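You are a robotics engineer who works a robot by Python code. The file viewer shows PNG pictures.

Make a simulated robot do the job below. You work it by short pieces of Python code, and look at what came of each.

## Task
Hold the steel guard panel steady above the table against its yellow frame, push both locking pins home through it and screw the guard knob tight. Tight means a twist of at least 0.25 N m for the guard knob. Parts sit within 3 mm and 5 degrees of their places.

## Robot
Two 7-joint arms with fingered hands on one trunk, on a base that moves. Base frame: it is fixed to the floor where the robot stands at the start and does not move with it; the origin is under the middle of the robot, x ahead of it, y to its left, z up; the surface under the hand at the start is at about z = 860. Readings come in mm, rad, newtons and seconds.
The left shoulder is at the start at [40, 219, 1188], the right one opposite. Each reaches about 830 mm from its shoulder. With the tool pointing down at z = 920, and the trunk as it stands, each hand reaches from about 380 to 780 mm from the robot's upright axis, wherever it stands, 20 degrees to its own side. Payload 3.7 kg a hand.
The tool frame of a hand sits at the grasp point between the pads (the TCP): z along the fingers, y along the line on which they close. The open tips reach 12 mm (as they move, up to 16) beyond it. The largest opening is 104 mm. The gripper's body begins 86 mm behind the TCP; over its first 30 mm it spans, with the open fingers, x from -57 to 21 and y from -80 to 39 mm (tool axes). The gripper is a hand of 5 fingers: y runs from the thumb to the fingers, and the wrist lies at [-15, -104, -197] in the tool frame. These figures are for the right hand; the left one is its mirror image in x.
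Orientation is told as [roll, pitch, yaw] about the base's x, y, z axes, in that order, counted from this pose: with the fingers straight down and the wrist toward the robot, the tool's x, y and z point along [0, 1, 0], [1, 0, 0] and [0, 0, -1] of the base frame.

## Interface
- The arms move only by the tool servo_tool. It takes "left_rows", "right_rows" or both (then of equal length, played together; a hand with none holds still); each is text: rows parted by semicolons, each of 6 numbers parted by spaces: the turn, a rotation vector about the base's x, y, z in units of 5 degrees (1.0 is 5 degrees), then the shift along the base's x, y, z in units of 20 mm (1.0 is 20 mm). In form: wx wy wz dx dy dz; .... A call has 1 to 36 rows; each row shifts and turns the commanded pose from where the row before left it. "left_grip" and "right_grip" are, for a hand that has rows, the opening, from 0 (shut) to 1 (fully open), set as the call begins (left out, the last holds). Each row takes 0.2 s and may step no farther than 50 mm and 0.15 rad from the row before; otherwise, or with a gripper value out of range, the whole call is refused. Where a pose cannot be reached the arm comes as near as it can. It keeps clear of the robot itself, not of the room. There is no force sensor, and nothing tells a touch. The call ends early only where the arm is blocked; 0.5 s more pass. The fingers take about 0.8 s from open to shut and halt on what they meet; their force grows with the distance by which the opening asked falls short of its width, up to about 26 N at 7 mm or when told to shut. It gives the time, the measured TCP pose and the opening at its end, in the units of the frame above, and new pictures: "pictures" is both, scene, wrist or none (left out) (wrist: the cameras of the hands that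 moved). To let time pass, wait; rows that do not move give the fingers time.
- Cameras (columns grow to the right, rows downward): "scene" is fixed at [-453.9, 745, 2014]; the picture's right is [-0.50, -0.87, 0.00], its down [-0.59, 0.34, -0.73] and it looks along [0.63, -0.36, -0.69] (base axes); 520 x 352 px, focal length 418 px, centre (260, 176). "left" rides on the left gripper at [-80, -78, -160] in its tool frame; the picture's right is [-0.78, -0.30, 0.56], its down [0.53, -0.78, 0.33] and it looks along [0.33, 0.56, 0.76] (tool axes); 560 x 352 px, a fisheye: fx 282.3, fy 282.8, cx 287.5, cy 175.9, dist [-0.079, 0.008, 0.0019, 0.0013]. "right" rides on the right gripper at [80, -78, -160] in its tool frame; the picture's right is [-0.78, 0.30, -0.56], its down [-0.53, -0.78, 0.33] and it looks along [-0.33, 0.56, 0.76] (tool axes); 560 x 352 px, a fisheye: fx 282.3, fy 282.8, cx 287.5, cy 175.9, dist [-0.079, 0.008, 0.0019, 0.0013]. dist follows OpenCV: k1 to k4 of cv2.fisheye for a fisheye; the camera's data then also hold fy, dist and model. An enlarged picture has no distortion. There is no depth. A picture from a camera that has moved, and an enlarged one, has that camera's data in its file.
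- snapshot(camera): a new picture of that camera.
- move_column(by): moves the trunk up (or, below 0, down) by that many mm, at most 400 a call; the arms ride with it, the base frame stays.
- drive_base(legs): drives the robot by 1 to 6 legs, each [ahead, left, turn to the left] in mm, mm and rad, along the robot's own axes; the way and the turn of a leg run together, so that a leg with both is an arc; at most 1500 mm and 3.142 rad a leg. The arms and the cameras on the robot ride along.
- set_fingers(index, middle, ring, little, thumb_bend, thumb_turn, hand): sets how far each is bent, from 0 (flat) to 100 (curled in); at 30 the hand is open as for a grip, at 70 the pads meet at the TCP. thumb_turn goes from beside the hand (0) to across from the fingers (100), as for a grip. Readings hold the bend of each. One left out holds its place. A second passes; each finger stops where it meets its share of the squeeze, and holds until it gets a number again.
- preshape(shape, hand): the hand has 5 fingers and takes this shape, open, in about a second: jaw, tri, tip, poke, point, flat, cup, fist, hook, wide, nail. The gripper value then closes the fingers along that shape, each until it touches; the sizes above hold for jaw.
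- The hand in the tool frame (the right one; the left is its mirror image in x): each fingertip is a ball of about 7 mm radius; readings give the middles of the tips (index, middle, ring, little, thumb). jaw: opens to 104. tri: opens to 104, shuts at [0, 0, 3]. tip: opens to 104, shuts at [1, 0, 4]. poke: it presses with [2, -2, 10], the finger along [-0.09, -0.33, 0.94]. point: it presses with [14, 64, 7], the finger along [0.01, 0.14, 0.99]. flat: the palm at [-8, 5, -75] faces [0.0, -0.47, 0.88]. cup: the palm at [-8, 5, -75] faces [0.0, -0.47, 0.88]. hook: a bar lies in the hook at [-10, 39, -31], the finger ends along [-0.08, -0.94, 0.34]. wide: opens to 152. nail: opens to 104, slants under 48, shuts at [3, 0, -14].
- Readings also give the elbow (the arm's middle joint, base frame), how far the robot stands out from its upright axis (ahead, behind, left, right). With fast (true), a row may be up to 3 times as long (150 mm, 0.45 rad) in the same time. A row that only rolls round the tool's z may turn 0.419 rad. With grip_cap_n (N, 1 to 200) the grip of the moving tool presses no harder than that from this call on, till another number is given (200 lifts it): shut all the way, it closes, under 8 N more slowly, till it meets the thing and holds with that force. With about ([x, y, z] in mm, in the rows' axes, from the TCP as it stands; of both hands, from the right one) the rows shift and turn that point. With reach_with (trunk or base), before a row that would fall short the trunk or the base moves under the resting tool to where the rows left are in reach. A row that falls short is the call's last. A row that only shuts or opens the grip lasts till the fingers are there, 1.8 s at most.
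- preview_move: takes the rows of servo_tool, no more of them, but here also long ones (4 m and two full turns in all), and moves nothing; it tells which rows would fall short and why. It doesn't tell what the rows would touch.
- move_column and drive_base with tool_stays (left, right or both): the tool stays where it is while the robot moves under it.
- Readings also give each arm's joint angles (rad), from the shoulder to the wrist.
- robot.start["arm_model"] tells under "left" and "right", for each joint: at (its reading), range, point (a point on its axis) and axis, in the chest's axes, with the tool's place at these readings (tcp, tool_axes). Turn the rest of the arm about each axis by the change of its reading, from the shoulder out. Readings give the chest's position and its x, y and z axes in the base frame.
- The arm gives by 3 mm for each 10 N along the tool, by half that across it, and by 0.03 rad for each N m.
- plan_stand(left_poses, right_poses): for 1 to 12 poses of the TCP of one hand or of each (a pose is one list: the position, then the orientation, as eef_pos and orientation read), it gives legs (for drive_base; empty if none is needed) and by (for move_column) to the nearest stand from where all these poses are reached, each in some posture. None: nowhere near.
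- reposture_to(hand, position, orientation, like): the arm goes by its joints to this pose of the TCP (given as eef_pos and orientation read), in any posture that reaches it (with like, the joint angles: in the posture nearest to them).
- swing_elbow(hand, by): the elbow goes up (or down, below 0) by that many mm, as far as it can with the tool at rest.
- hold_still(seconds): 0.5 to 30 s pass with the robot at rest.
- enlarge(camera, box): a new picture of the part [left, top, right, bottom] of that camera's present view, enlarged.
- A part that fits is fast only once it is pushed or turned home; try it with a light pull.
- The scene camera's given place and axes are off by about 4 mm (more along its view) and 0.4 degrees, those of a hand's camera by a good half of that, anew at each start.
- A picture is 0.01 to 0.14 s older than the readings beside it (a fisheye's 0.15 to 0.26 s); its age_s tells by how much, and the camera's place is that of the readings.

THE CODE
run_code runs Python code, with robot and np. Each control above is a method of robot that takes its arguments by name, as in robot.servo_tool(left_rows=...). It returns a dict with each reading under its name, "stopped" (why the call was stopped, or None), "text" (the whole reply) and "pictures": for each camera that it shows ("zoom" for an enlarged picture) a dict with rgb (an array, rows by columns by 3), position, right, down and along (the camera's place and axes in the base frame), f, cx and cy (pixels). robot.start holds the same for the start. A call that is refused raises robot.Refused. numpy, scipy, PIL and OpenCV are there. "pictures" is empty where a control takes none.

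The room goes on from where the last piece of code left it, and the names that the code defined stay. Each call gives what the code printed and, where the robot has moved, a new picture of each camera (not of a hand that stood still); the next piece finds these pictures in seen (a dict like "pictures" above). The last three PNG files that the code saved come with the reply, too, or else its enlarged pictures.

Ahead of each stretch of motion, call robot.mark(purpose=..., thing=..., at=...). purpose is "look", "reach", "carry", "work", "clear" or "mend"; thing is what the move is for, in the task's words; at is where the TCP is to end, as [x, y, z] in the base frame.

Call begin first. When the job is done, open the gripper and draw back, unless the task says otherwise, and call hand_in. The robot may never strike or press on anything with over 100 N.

Request:
begin()

```text
The code runs in /workdir/runs/start0.
clock: 0.0
left_eef_pos: [516.1, 262.0, 979.0]
left_orientation: [0.0, 0.002, 0.0]
left_opening: 103.9
left_shape: jaw
left_bend: [30.0, 30.0, 30.0, 30.0, 30.0, 97.0]
left_fingertips: [[-6.4, 58.1, 2.7], [11.1, 58.8, 4.0], [28.1, 60.2, -0.4], [42.3, 56.9, -19.4], [-0.1, -58.3, 2.3]]
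left_joint angles: [0.859, 0.888, -0.672, 1.96, 0.813, -1.52, 0.717]
left_elbow: [210.9, 460.0, 1061.3]
right_eef_pos: [467.6, -154.7, 1259.6]
right_orientation: [0.0, 0.002, -0.002]
right_opening: 103.7
right_shape: jaw
right_bend: [30.0, 30.0, 30.0, 30.0, 30.0, 97.0]
right_fingertips: [[6.0, 57.7, 3.0], [-11.9, 58.6, 4.5], [-28.4, 58.9, 0.7], [-42.6, 57.3, -19.7], [0.0, -59.1, 2.2]]
right_joint angles: [2.149, 0.707, -1.405, 1.752, -1.6, 1.7, -2.101]
right_elbow: [252.1, -409.0, 1330.4]
trunk travel left (down, up): [-425.0, 46.0]
robot x, y, heading: [3.5, -2.0, 0.0]
stands out: [592.0, 326.0, 537.0, 479.0]
chest position: [3.1, 1.4, 1187.6]
chest axes: [[1.0, 0.0, -0.0022], [0.0, 1.0, -0.0005], [0.0022, 0.0005, 1.0]]
at 0 s; pictures: scene, right, left
```

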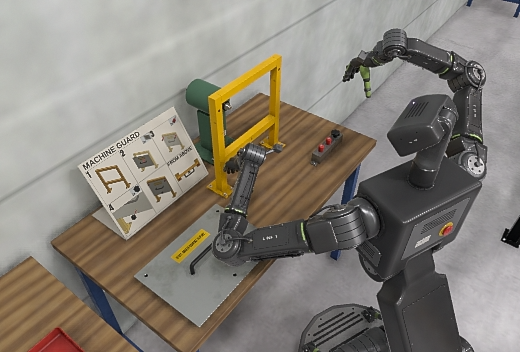

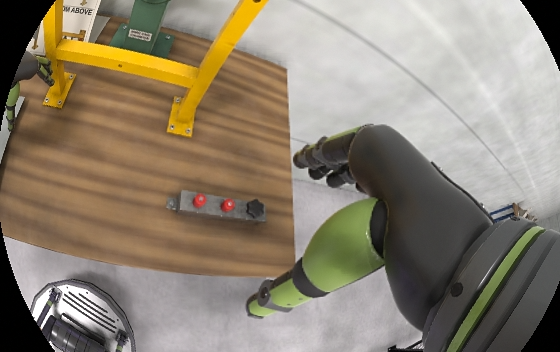

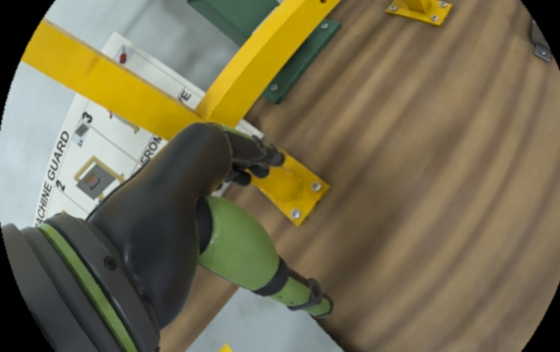

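```python
from PIL import Image
import os
def save(p,name,scale=1):
    im=Image.fromarray(p['rgb'])
    if scale!=1: im=im.resize((int(im.width*scale),int(im.height*scale)),Image.LANCZOS)
    im.save(name)
print(robot.start.keys())
print(robot.start['arm_model'])
z1=robot.enlarge(camera='scene',box=[70,100,215,245])
print(z1['text']); print({k:v for k,v in z1['pictures']['zoom'].items() if k!='rgb'}, z1['pictures']['zoom']['rgb'].shape)
z2=robot.enlarge(camera='scene',box=[125,195,275,335])
z3=robot.enlarge(camera='scene',box=[190,45,350,205])
```

```text
dict_keys(['stopped', 'text', 'clock', 'left_eef_pos', 'left_orientation', 'left_opening', 'left_shape', 'left_bend', 'left_fingertips', 'left_joint angles', 'left_elbow', 'right_eef_pos', 'right_orientation', 'right_opening', 'right_shape', 'right_bend', 'right_fingertips', 'right_joint angles', 'right_elbow', 'trunk travel left (down, up)', 'robot x, y, heading', 'stands out', 'chest position', 'chest axes', 'pictures', 'arm_model'])
{'left': {'at': [0.8594, 0.88855, -0.67125, 1.95931, 0.81263, -1.52053, 0.71803], 'range': [[-1.15192, 2.96706], [-0.40143, 2.56563], [-2.56563, 2.56563], [0.03491, 2.51327], [-2.86234, 2.86234], [-2.00713, 2.00713], [-3.00197, 3.00197]], 'point': [[37.4, 150.1, 0.7], [37.4, 218.6, 0.8], [82.9, 292.5, -38.3], [206.7, 457.0, -123.8], [281.2, 406.9, -90.4], [406.6, 276.0, -8.0], [439.8, 276.1, -51.8]], 'axis': [[0.0, -1.0, -0.0005], [0.6513, -0.0003, 0.7589], [-0.4784, -0.7764, 0.4102], [0.0562, -0.4933, -0.868], [-0.6298, 0.6571, -0.4142], [-0.5238, -0.7531, -0.3981], [-0.6044, -0.0007, 0.7967]], 'slides': [False, False, False, False, False, False, False], 'tcp': [511.7, 261.2, -204.9], 'tool_axes': [[-0.0004, 1.0, 0.0006], [1.0, 0.0004, 0.0033], [0.0033, 0.0006, -1.0]]}, 'right': {'at':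 [2.14902, 0.70686, -1.40429, 1.75179, -1.60012, 1.69978, -2.10103], 'range': [[-1.15192, 2.96706], [-0.40143, 2.56563], [-2.56563, 2.56563], [0.03491, 2.51327], [-2.86234, 2.86234], [-2.00713, 2.00713], [-3.00197, 3.00197]], 'point': [[37.4, -151.2, 0.6], [37.4, -219.7, 0.6], [97.9, -281.5, 40.2], [248.0, -410.8, 142.6], [292.4, -340.8, 190.7], [356.7, -170.7, 271.7], [389.9, -170.6, 227.9]], 'axis': [[0.0, -1.0, -0.0005], [0.5484, 0.0004, -0.8362], [0.6359, -0.6496, 0.4167], [-0.6308, -0.1263, 0.7656], [0.323, 0.8544, 0.4071], [-0.6867, 0.5076, -0.5204], [0.6043, 0.0006, -0.7967]], 'slides': [False, False, False, False, False, False, False], 'tcp': [461.7, -155.5, 74.8], 'tool_axes': [[0.0013, 1.0, 0.0018], [1.0, -0.0013, 0.0031], [0.0032, 0.0018, -1.0]]}}
2.43 times; it has an f, cx and cy of its own
{'position': array([-453.9,  745. , 2014. ]), 'right': array([-0.501 , -0.8655,  0.    ]), 'down': array([-0.594 ,  0.3438, -0.7273]), 'along': array([ 0.6295, -0.3644, -0.6863]), 'f': 1014.8, 'cx': 545.2, 'cy': 184.5, 'age_s': 0.102} (352, 520, 3)
at 0 s; pictures: 002_zoom.png, 003_zoom.png, 004_zoom.png
```

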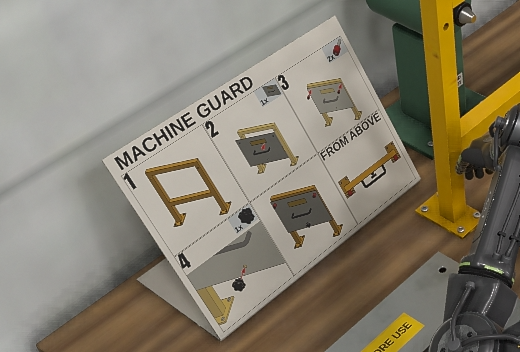

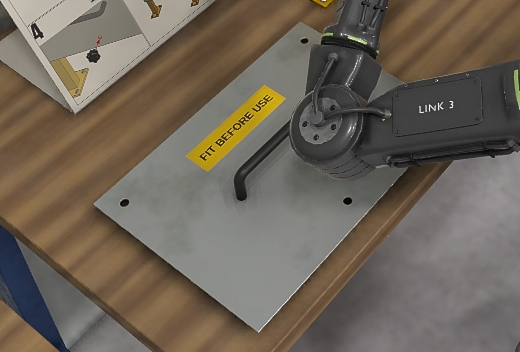

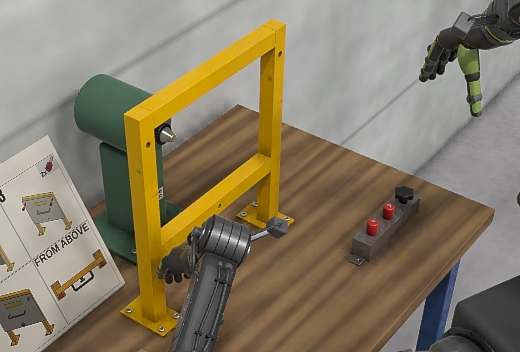

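```python
def zoom(cam,box,name=None,scale=2):
    z=robot.enlarge(camera=cam,box=box)['pictures']['zoom']
    if name: save(z,name,scale)
    return z
a=zoom('scene',[130,108,200,160],'a.png')
b=zoom('scene',[100,165,170,235],'b.png')
c=zoom('scene',[140,145,212,205],'c.png')
```

```text
at 0 s; pictures: a.png, b.png, c.png
```

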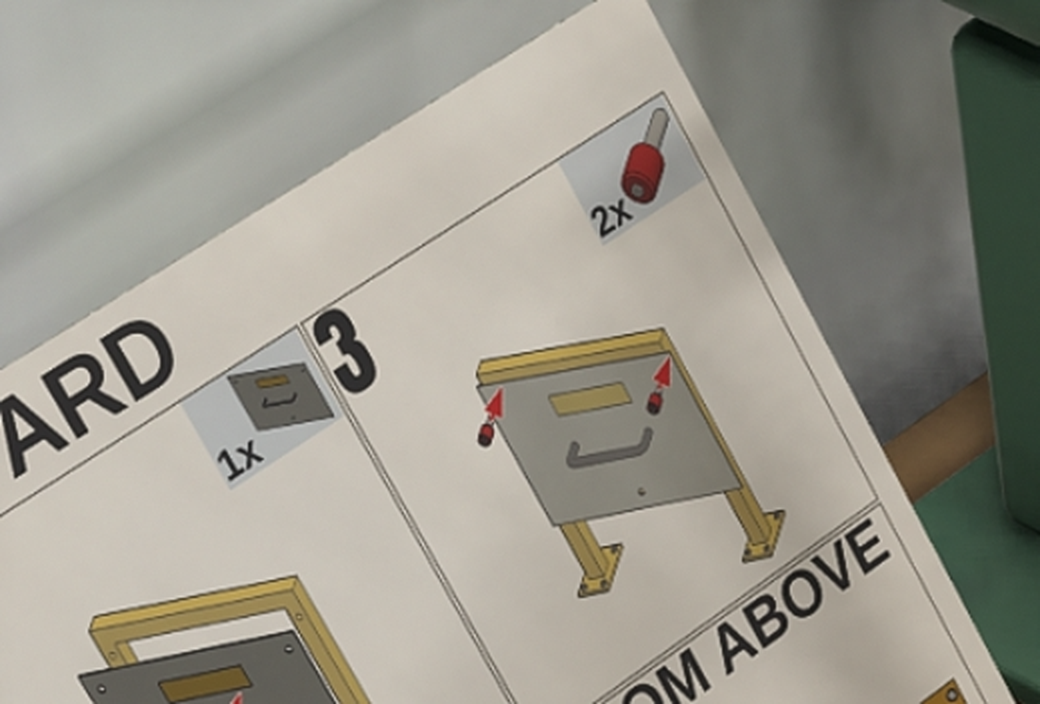

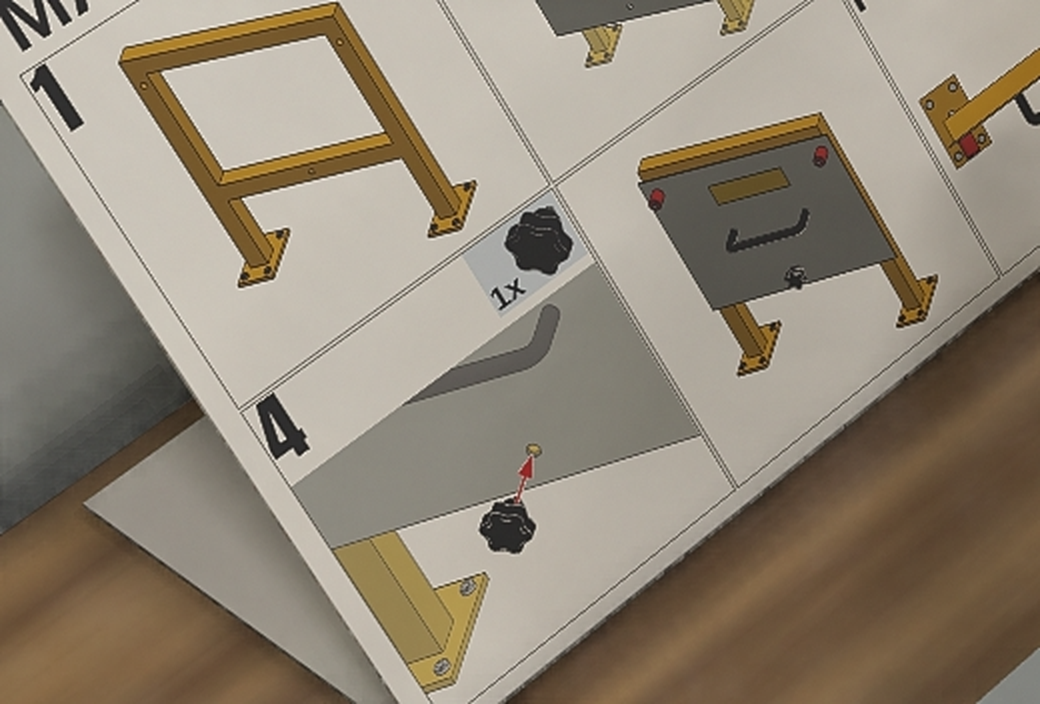

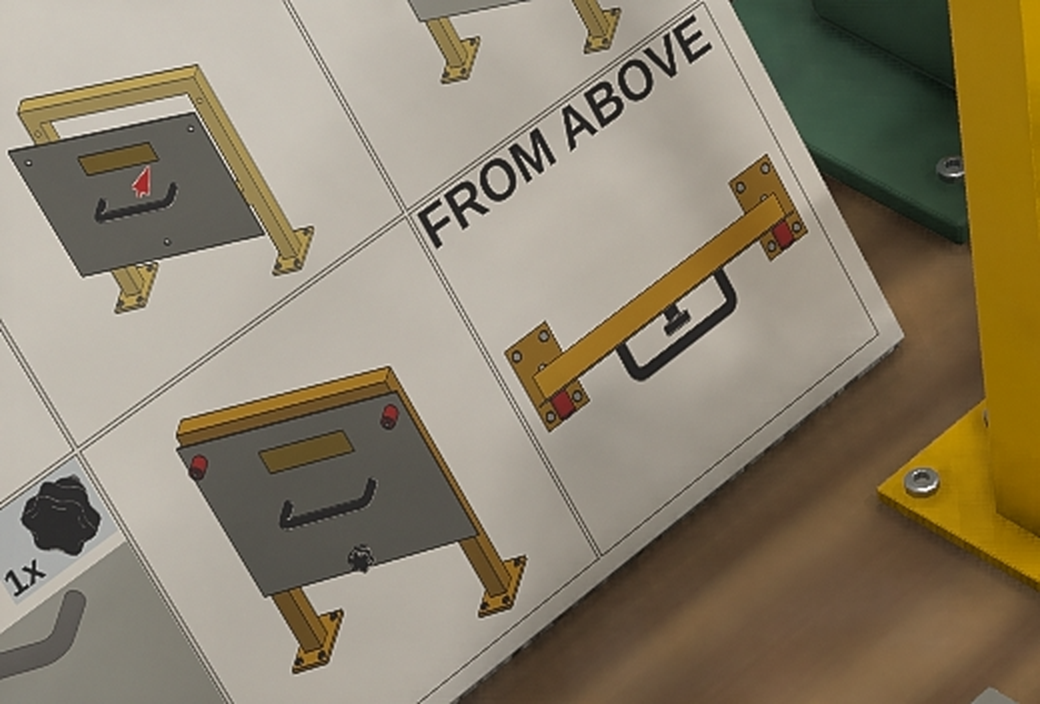

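```python
a=zoom('scene',[295,118,355,175],'a.png')
b=zoom('right',[160,170,280,250],'b.png')
c=zoom('right',[20,0,270,150],'c.png')
```

```text
at 0 s; pictures: a.png, b.png, c.png
```

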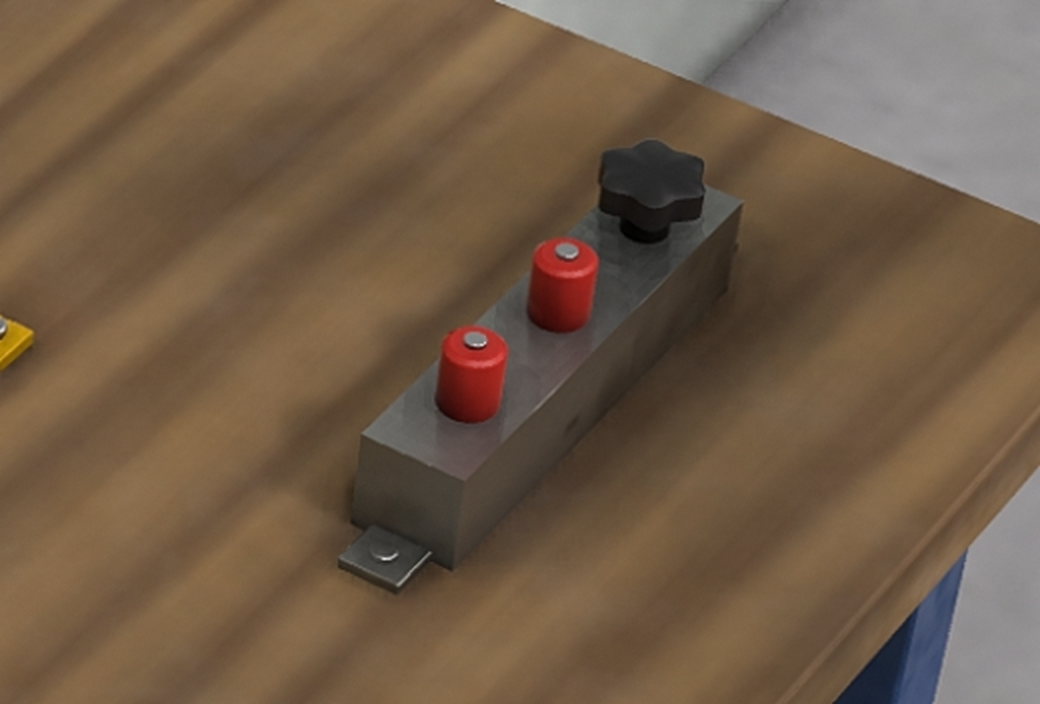

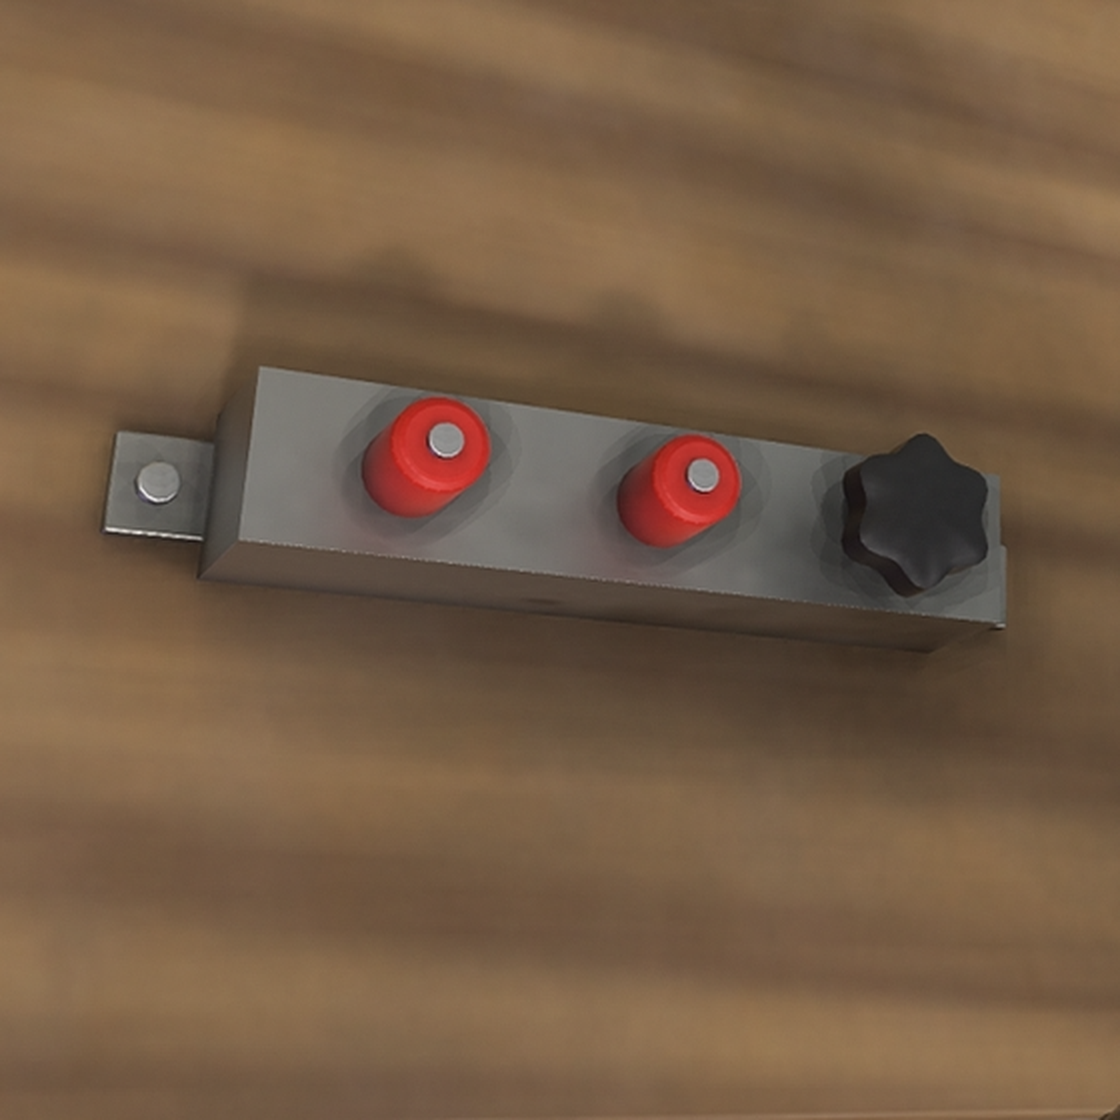

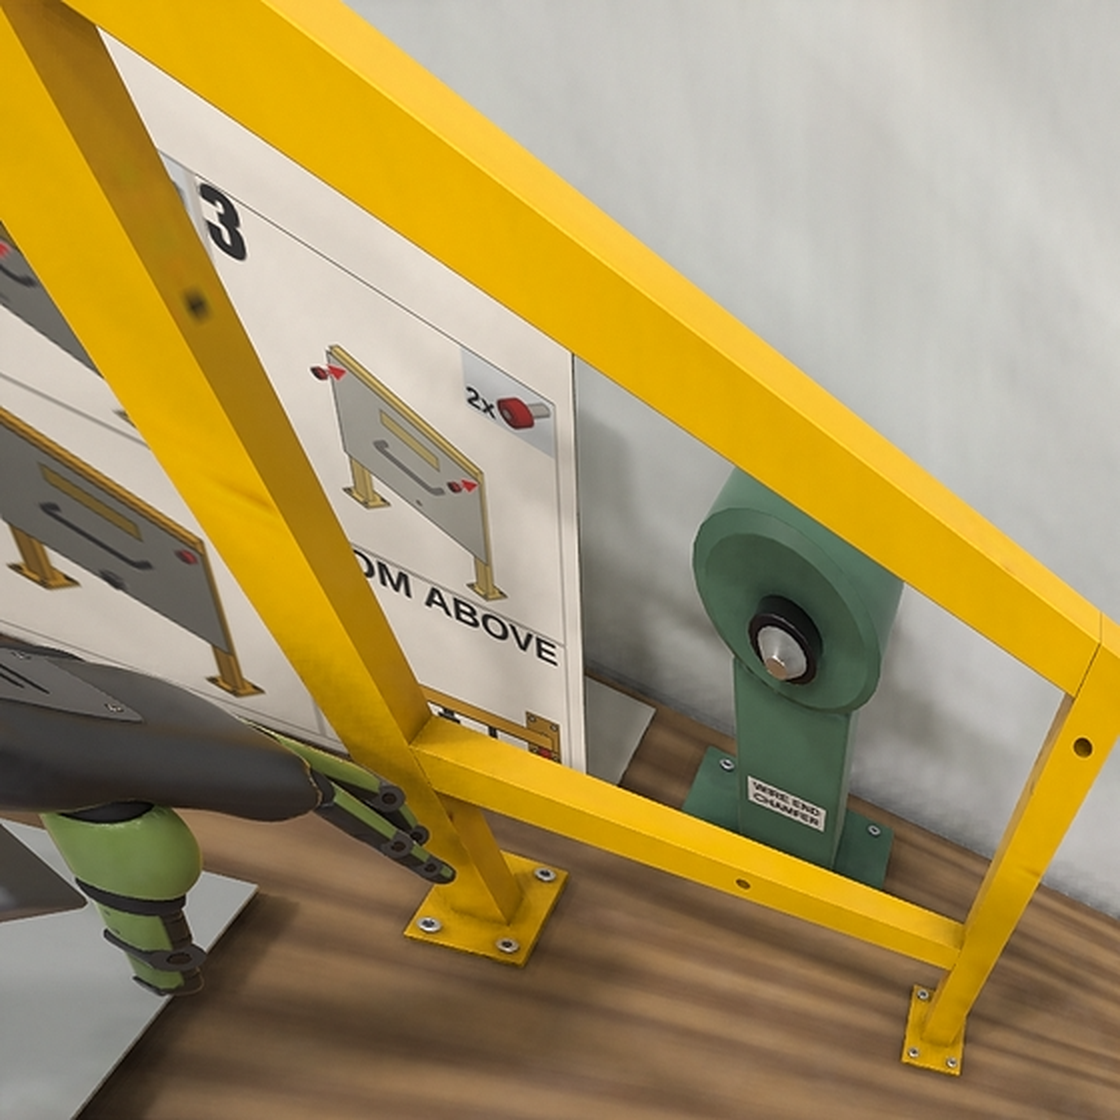

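```python
import cv2, pickle
from scipy.spatial.transform import Rotation as Rot
from scipy.optimize import least_squares
Z={}
def zoom(cam,box,key=None,name=None,scale=1):
    z=robot.enlarge(camera=cam,box=box)['pictures']['zoom']
    if key: Z[key]=z
    if name: save(z,name,scale)
    return z
def meta(z): return {k:v for k,v in z.items() if k!='rgb'}
print(meta(c)); print(c['rgb'].shape)
for k in ['scene','left','right']: print(k,meta(robot.start['pictures'][k]))
zoom('scene',[195,50,300,121],'s_top','a.png',2)
zoom('scene',[195,120,300,205],'s_bot','b.png',2)
zoom('scene',[125,195,275,335],'s_panel','c.png',2)
```

```text
{'position': array([ 388.2,  -73.2, 1421.3]), 'right': array([ 0.2947, -0.7768,  0.5566]), 'down': array([-0.778 , -0.5332, -0.3321]), 'along': array([ 0.5548, -0.3351, -0.7615]), 'f': 268.9, 'cx': 576.5, 'cy': 576.5, 'age_s': 0.201}
(560, 560, 3)
scene {'position': array([-453.9,  745. , 2014. ]), 'right': array([-0.501 , -0.8655,  0.    ]), 'down': array([-0.594 ,  0.3438, -0.7273]), 'along': array([ 0.6295, -0.3644, -0.6863]), 'f': 418.0, 'cx': 260.0, 'cy': 176.0, 'age_s': 0.102}
left {'position': array([ 438.8,  182.5, 1140.1]), 'right': array([-0.2959, -0.7774, -0.555 ]), 'down': array([-0.7772,  0.5338, -0.3332]), 'along': array([ 0.5552,  0.3328, -0.7623]), 'f': 282.3, 'cx': 287.5, 'cy': 175.9, 'fy': 282.8, 'dist': array([-0.079 ,  0.008 ,  0.0019,  0.0013]), 'model': 'fisheye', 'age_s': 0.231}
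right {'position': array([ 388.2,  -73.2, 1421.3]), 'right': array([ 0.2947, -0.7768,  0.5566]), 'down': array([-0.778 , -0.5332, -0.3321]), 'along': array([ 0.5548, -0.3351, -0.7615]), 'f': 282.3, 'cx': 287.5, 'cy': 175.9, 'fy': 282.8, 'dist': array([-0.079 ,  0.008 ,  0.0019,  0.0013]), 'model': 'fisheye', 'age_s': 0.201}
at 0 s; pictures: a.png, b.png, c.png
```

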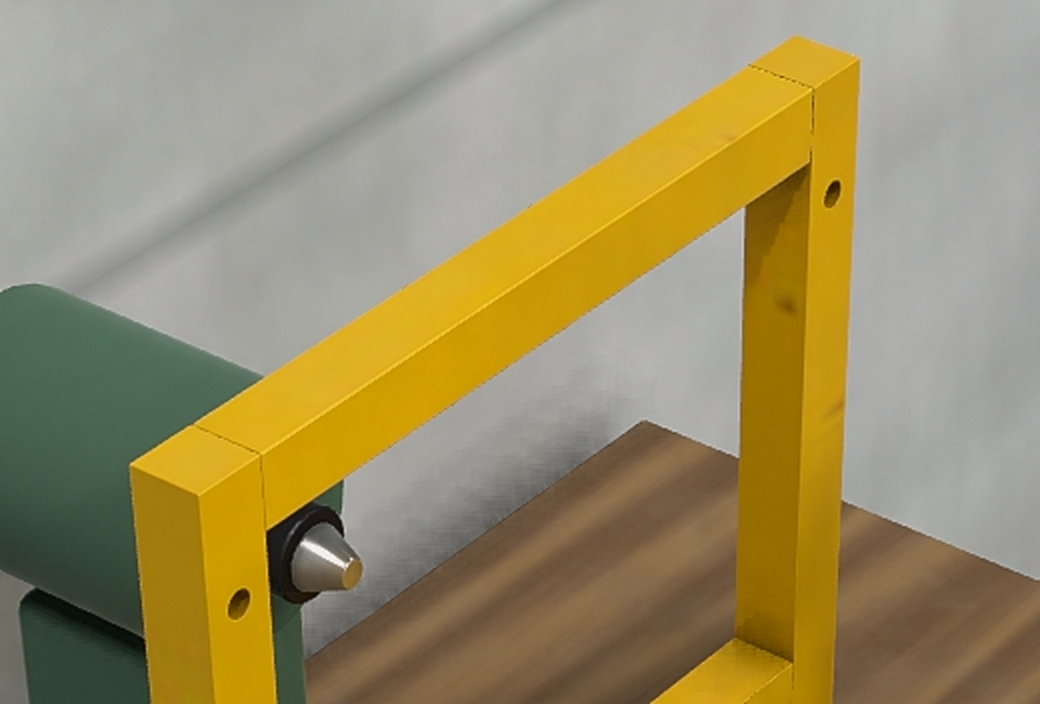

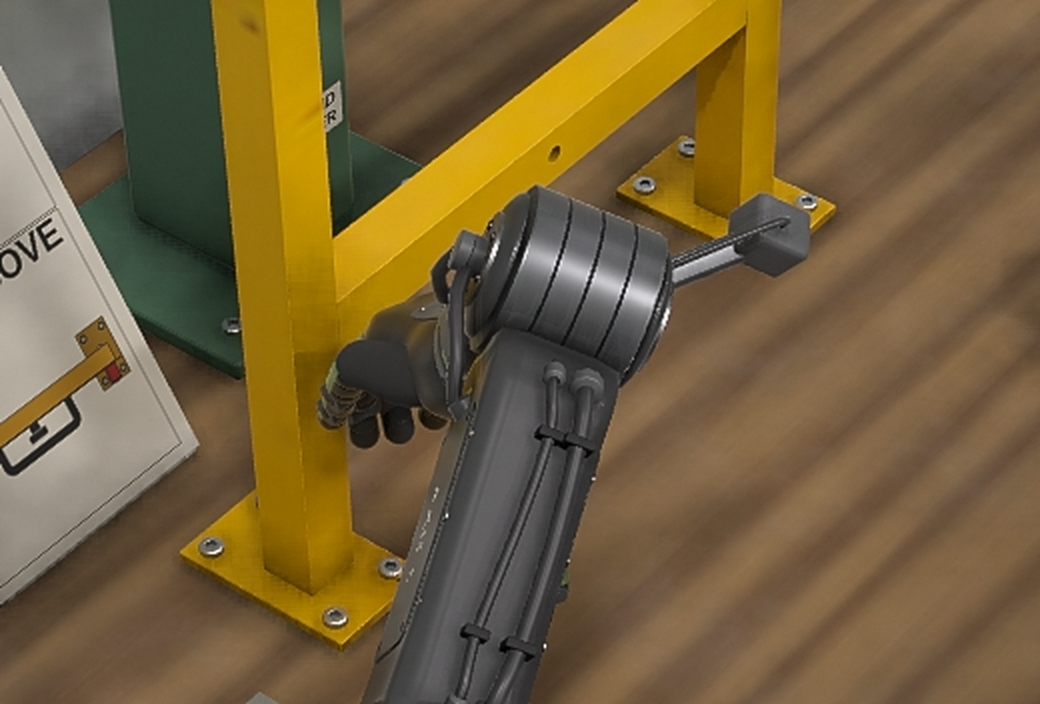

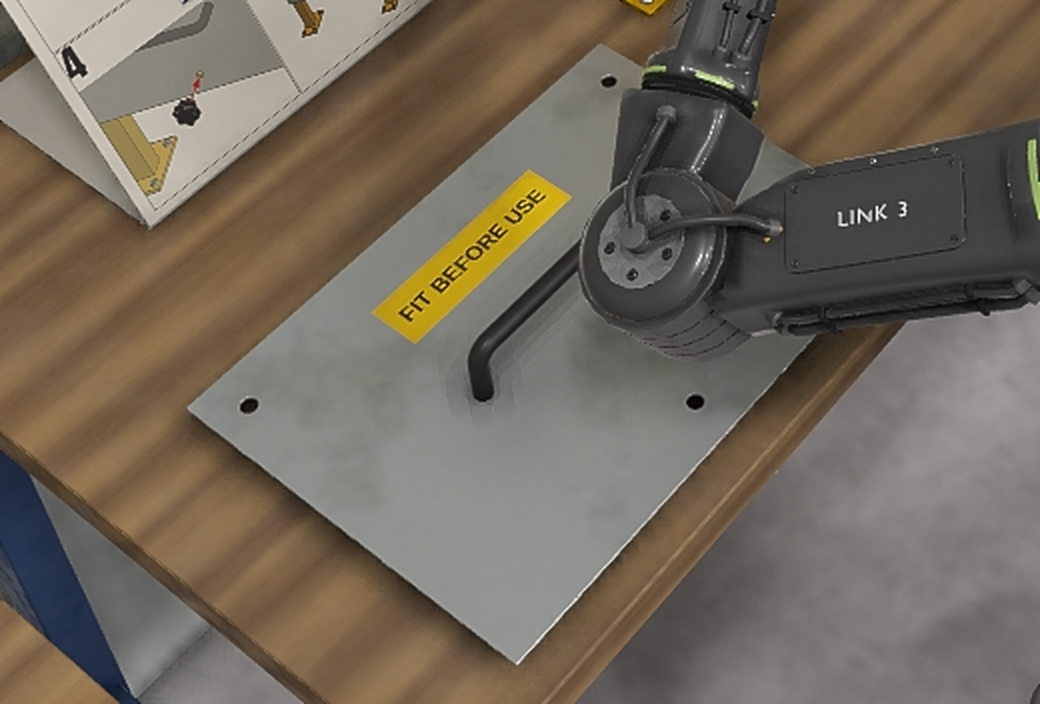

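```python
np.set_printoptions(precision=2,suppress=True,linewidth=160)
def ray(p,u,v,s=1):
    # u,v in a picture scaled by s (pixel-edge coordinates)
    u=u/s; v=v/s
    if p.get('model')=='fisheye':
        K=np.array([[p['f'],0,p['cx']],[0,p['fy'],p['cy']],[0,0,1.]])
        x,y=cv2.fisheye.undistortPoints(np.array([[[u,v]]],float),K,np.array(p['dist'],float))[0,0]
    else:
        x=(u-p['cx'])/p['f']; y=(v-p['cy'])/p.get('fy',p['f'])
    d=x*np.array(p['right'])+y*np.array(p['down'])+np.array(p['along'])
    return np.array(p['position'],float),d/np.linalg.norm(d)
def proj(p,X,s=1):
    d=np.array(X,float)-p['position']
    x,y,z=d@p['right'],d@p['down'],d@p['along']
    if p.get('model')=='fisheye':
        r=np.hypot(x,y); th=np.arctan2(r,z); k=p['dist']
        td=th*(1+k[0]*th**2+k[1]*th**4+k[2]*th**6+k[3]*th**8)
        return np.array([p['cx']+p['f']*td*x/r,p['cy']+p['fy']*td*y/r])*s
    return np.array([p['cx']+p['f']*x/z,p['cy']+p.get('fy',p['f'])*y/z])*s
def onz(r,z): o,d=r; return o+d*(z-o[2])/d[2]
def tri(rs):
    A=np.zeros((3,3));b=np.zeros(3)
    for o,d in rs:
        M=np.eye(3)-np.outer(d,d);A+=M;b+=M@o
    X=np.linalg.solve(A,b)
    return X,[round(float(np.linalg.norm(np.cross(X-o,d))),1) for o,d in rs]
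Z['r_frame']=c
print('holeR',tri([ray(Z['s_top'],832,194,2),ray(c,1082,747,2)]))
print('holeK',tri([ray(Z['s_bot'],554.5,153.5,2),ray(c,742,884,2)]))
print('boltLfrontleft',tri([ray(Z['s_bot'],335,616,2),ray(c,429,924,2)]))
print('boltLfrontright',tri([ray(Z['s_bot'],391,567,2),ray(c,507,945,2)]))
print('boltRfrontright',tri([ray(Z['s_bot'],808,201,2),ray(c,952,1062,2)]))
print('panel corner',tri([ray(Z['s_panel'],599,44,2),ray(c,258,886,2)]))
print('pin1',tri([ray(a,476,340,2),ray(b,447,440,2)]))
print('pin2',tri([ray(a,567,251,2),ray(b,703,475,2)]))
print('knob',tri([ray(a,652,173,2),ray(b,923,511,2)]))
print('rackbolt',tri([ray(a,385,551,2),ray(b,157,481,2)]))
Z['s_rack']=a;Z['r_rack']=b
for n,(u,v) in dict(TL=(188,408),TR=(599,44),BL=(518,663),hL=(249,405),hR=(608,81),hK=(695,402),foot=(483,397)).items():
    print(n,onz(ray(Z['s_panel'],u,v,2),863))
zoom('left',[250,140,350,240],'l_footL','a.png',2)
zoom('left',[290,0,470,60],'l_footR','b.png',2)
zoom('right',[150,50,230,140],'r_footR','c.png',2)
```

```text
holeR (array([ 727.54,  -20.11, 1237.4 ]), [3.7, 3.7])
holeK (array([ 670.79,  134.59, 1011.85]), [4.9, 4.9])
boltLfrontleft (array([582.09, 303.14, 866.78]), [4.5, 4.5])
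boltLfrontright (array([597.54, 266.12, 866.87]), [4.5, 4.5])
boltRfrontright (array([731.52, -48.22, 866.86]), [6.0, 6.0])
panel corner (array([545.3 , 359.51, 878.22]), [3.9, 3.9])
pin1 (array([ 588.43, -146.15,  918.6 ]), [6.1, 6.1])
pin2 (array([ 613.68, -203.05,  916.54]), [6.1, 6.1])
knob (array([ 639.1 , -260.18,  910.84]), [5.8, 5.8])
rackbolt (array([ 568.86, -101.4 ,  858.93]), [6.0, 6.0])
TL [399.79 716.78 863.  ]
TR [553.82 353.54 863.  ]
BL [137.58 605.17 863.  ]
hL [382.49 682.46 863.  ]
hR [517.16 363.86 863.  ]
hK [242.12 435.53 863.  ]
foot [313.3  551.07 863.  ]
at 0 s; pictures: a.png, b.png, c.png
```

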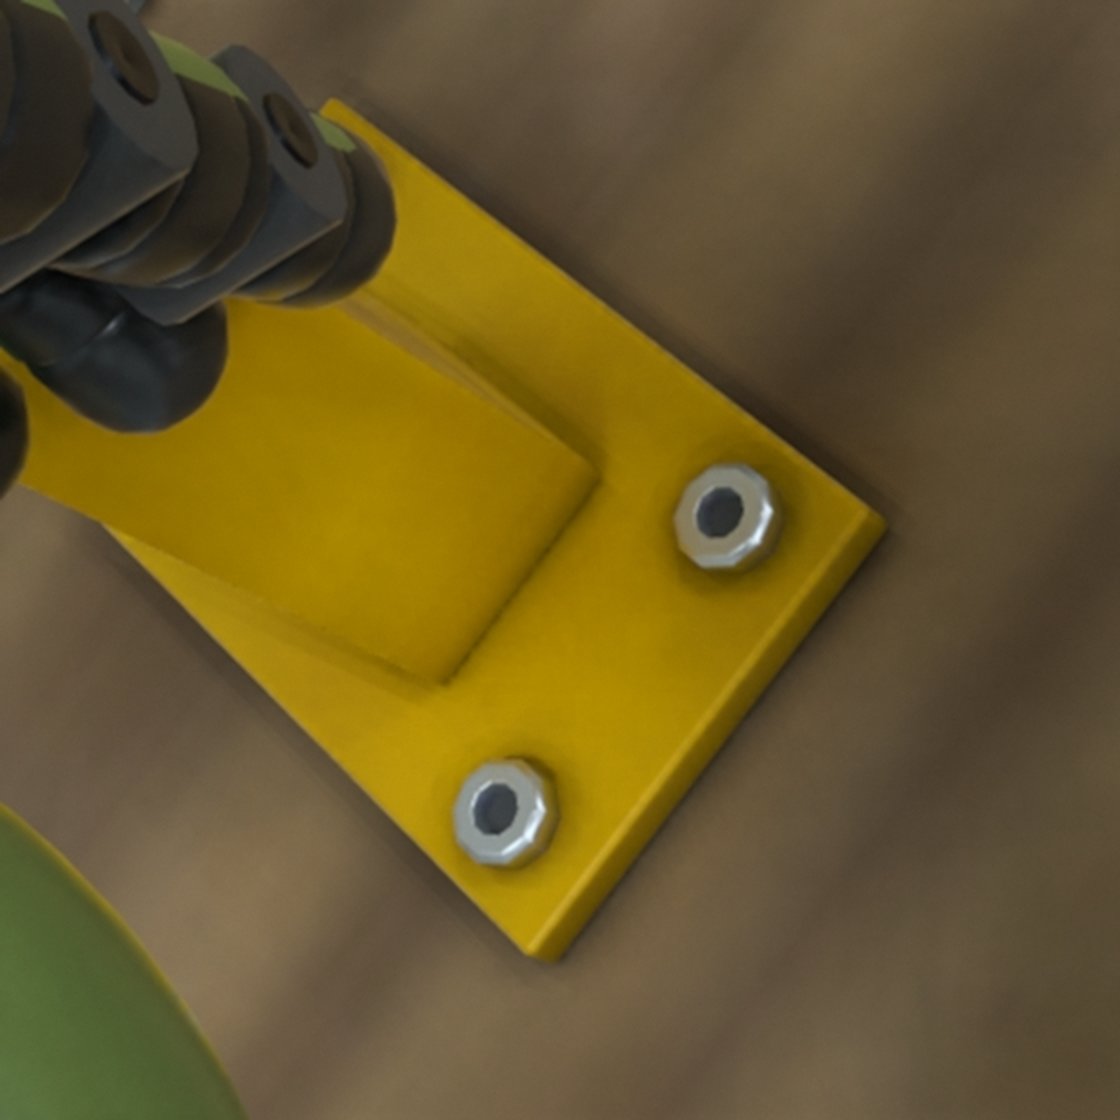

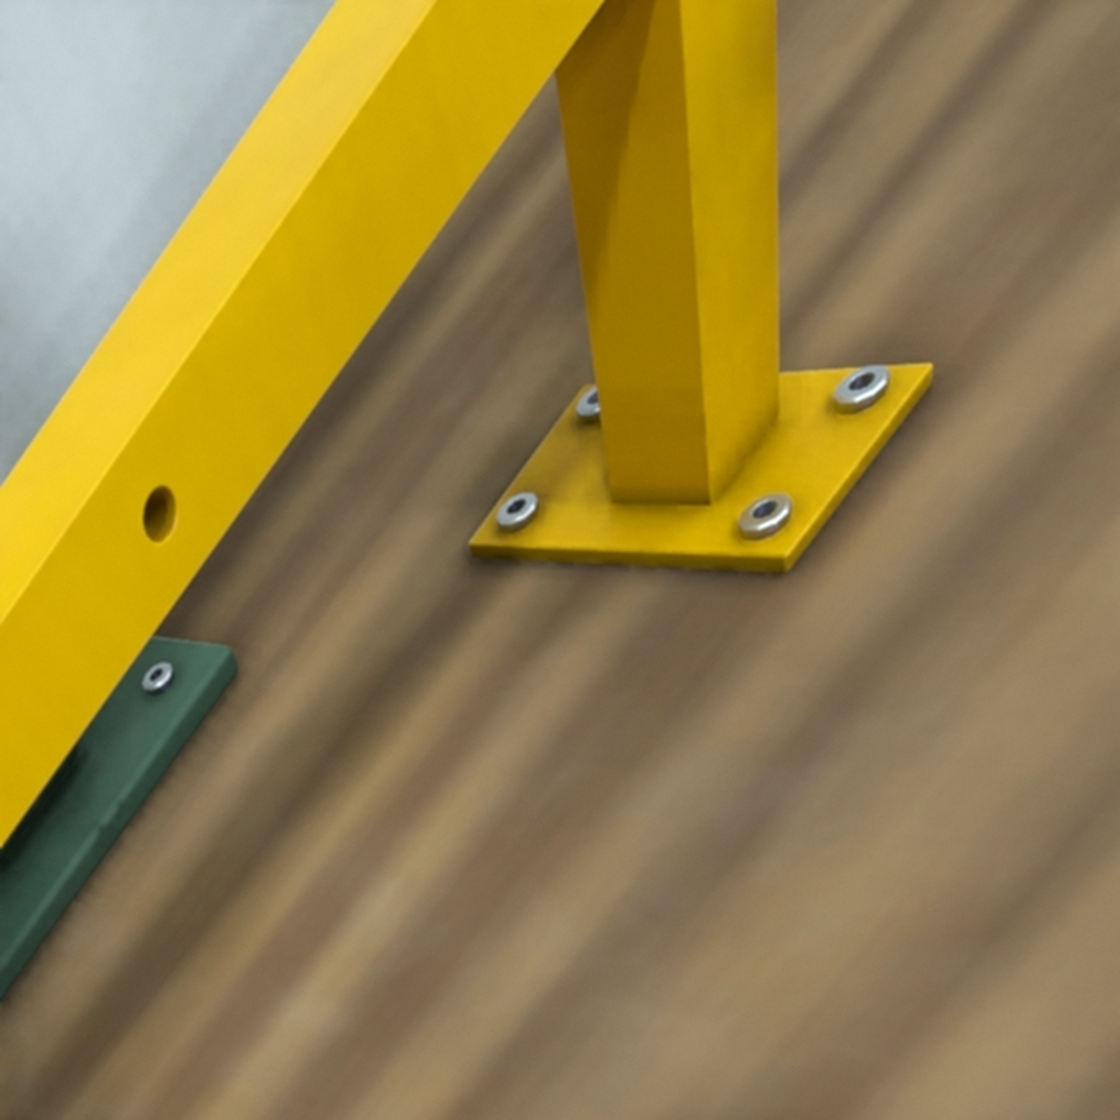

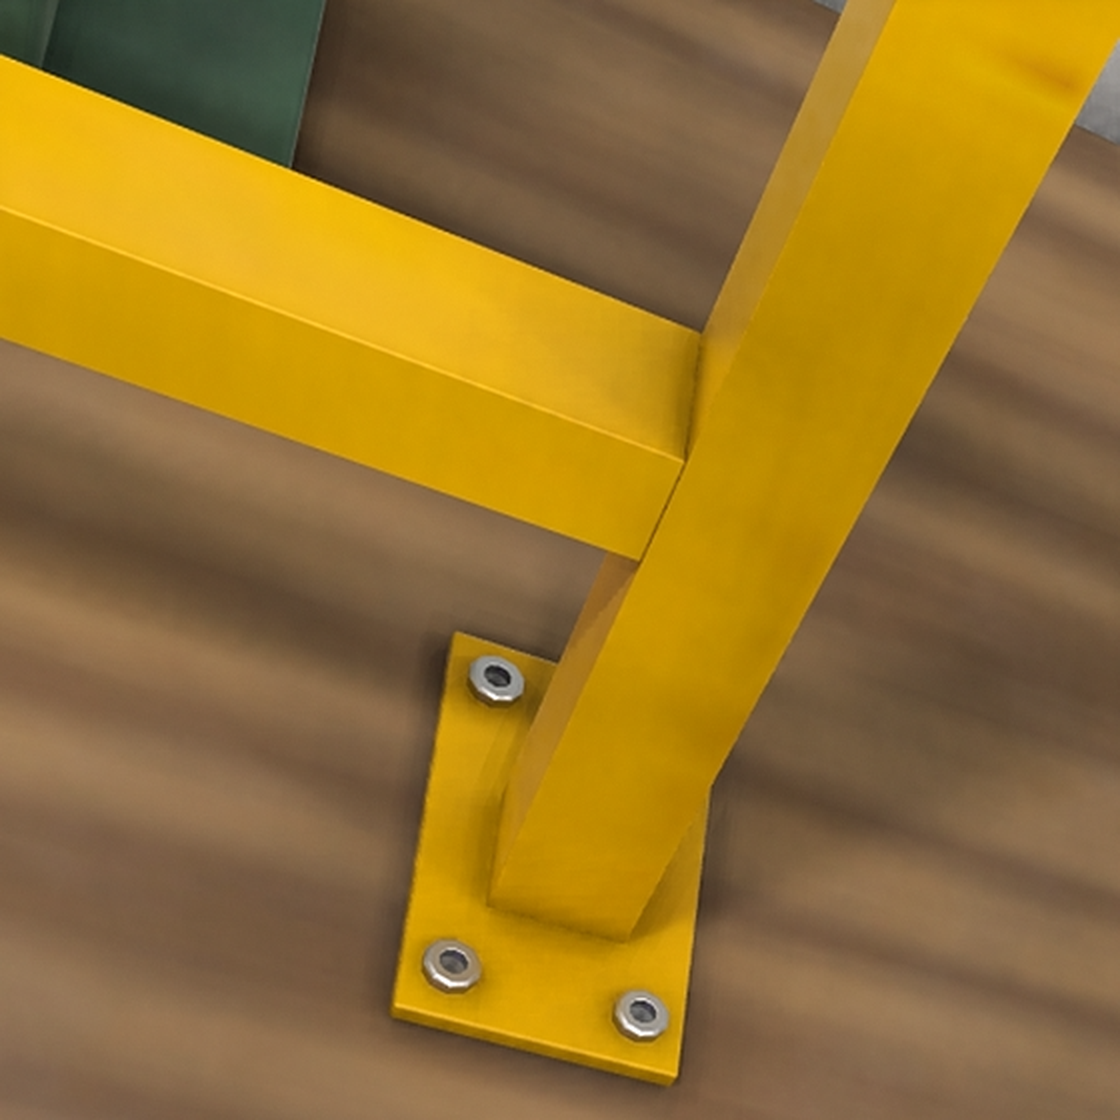

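```python
zoom('left',[190,275,350,352],'l_panel','a.png',2)
zoom('right',[0,90,60,200],'r_panel','b.png',2)
zoom('scene',[170,232,230,292],'s_handle','c.png',2)
```

```text
at 0 s; pictures: a.png, b.png, c.png
```

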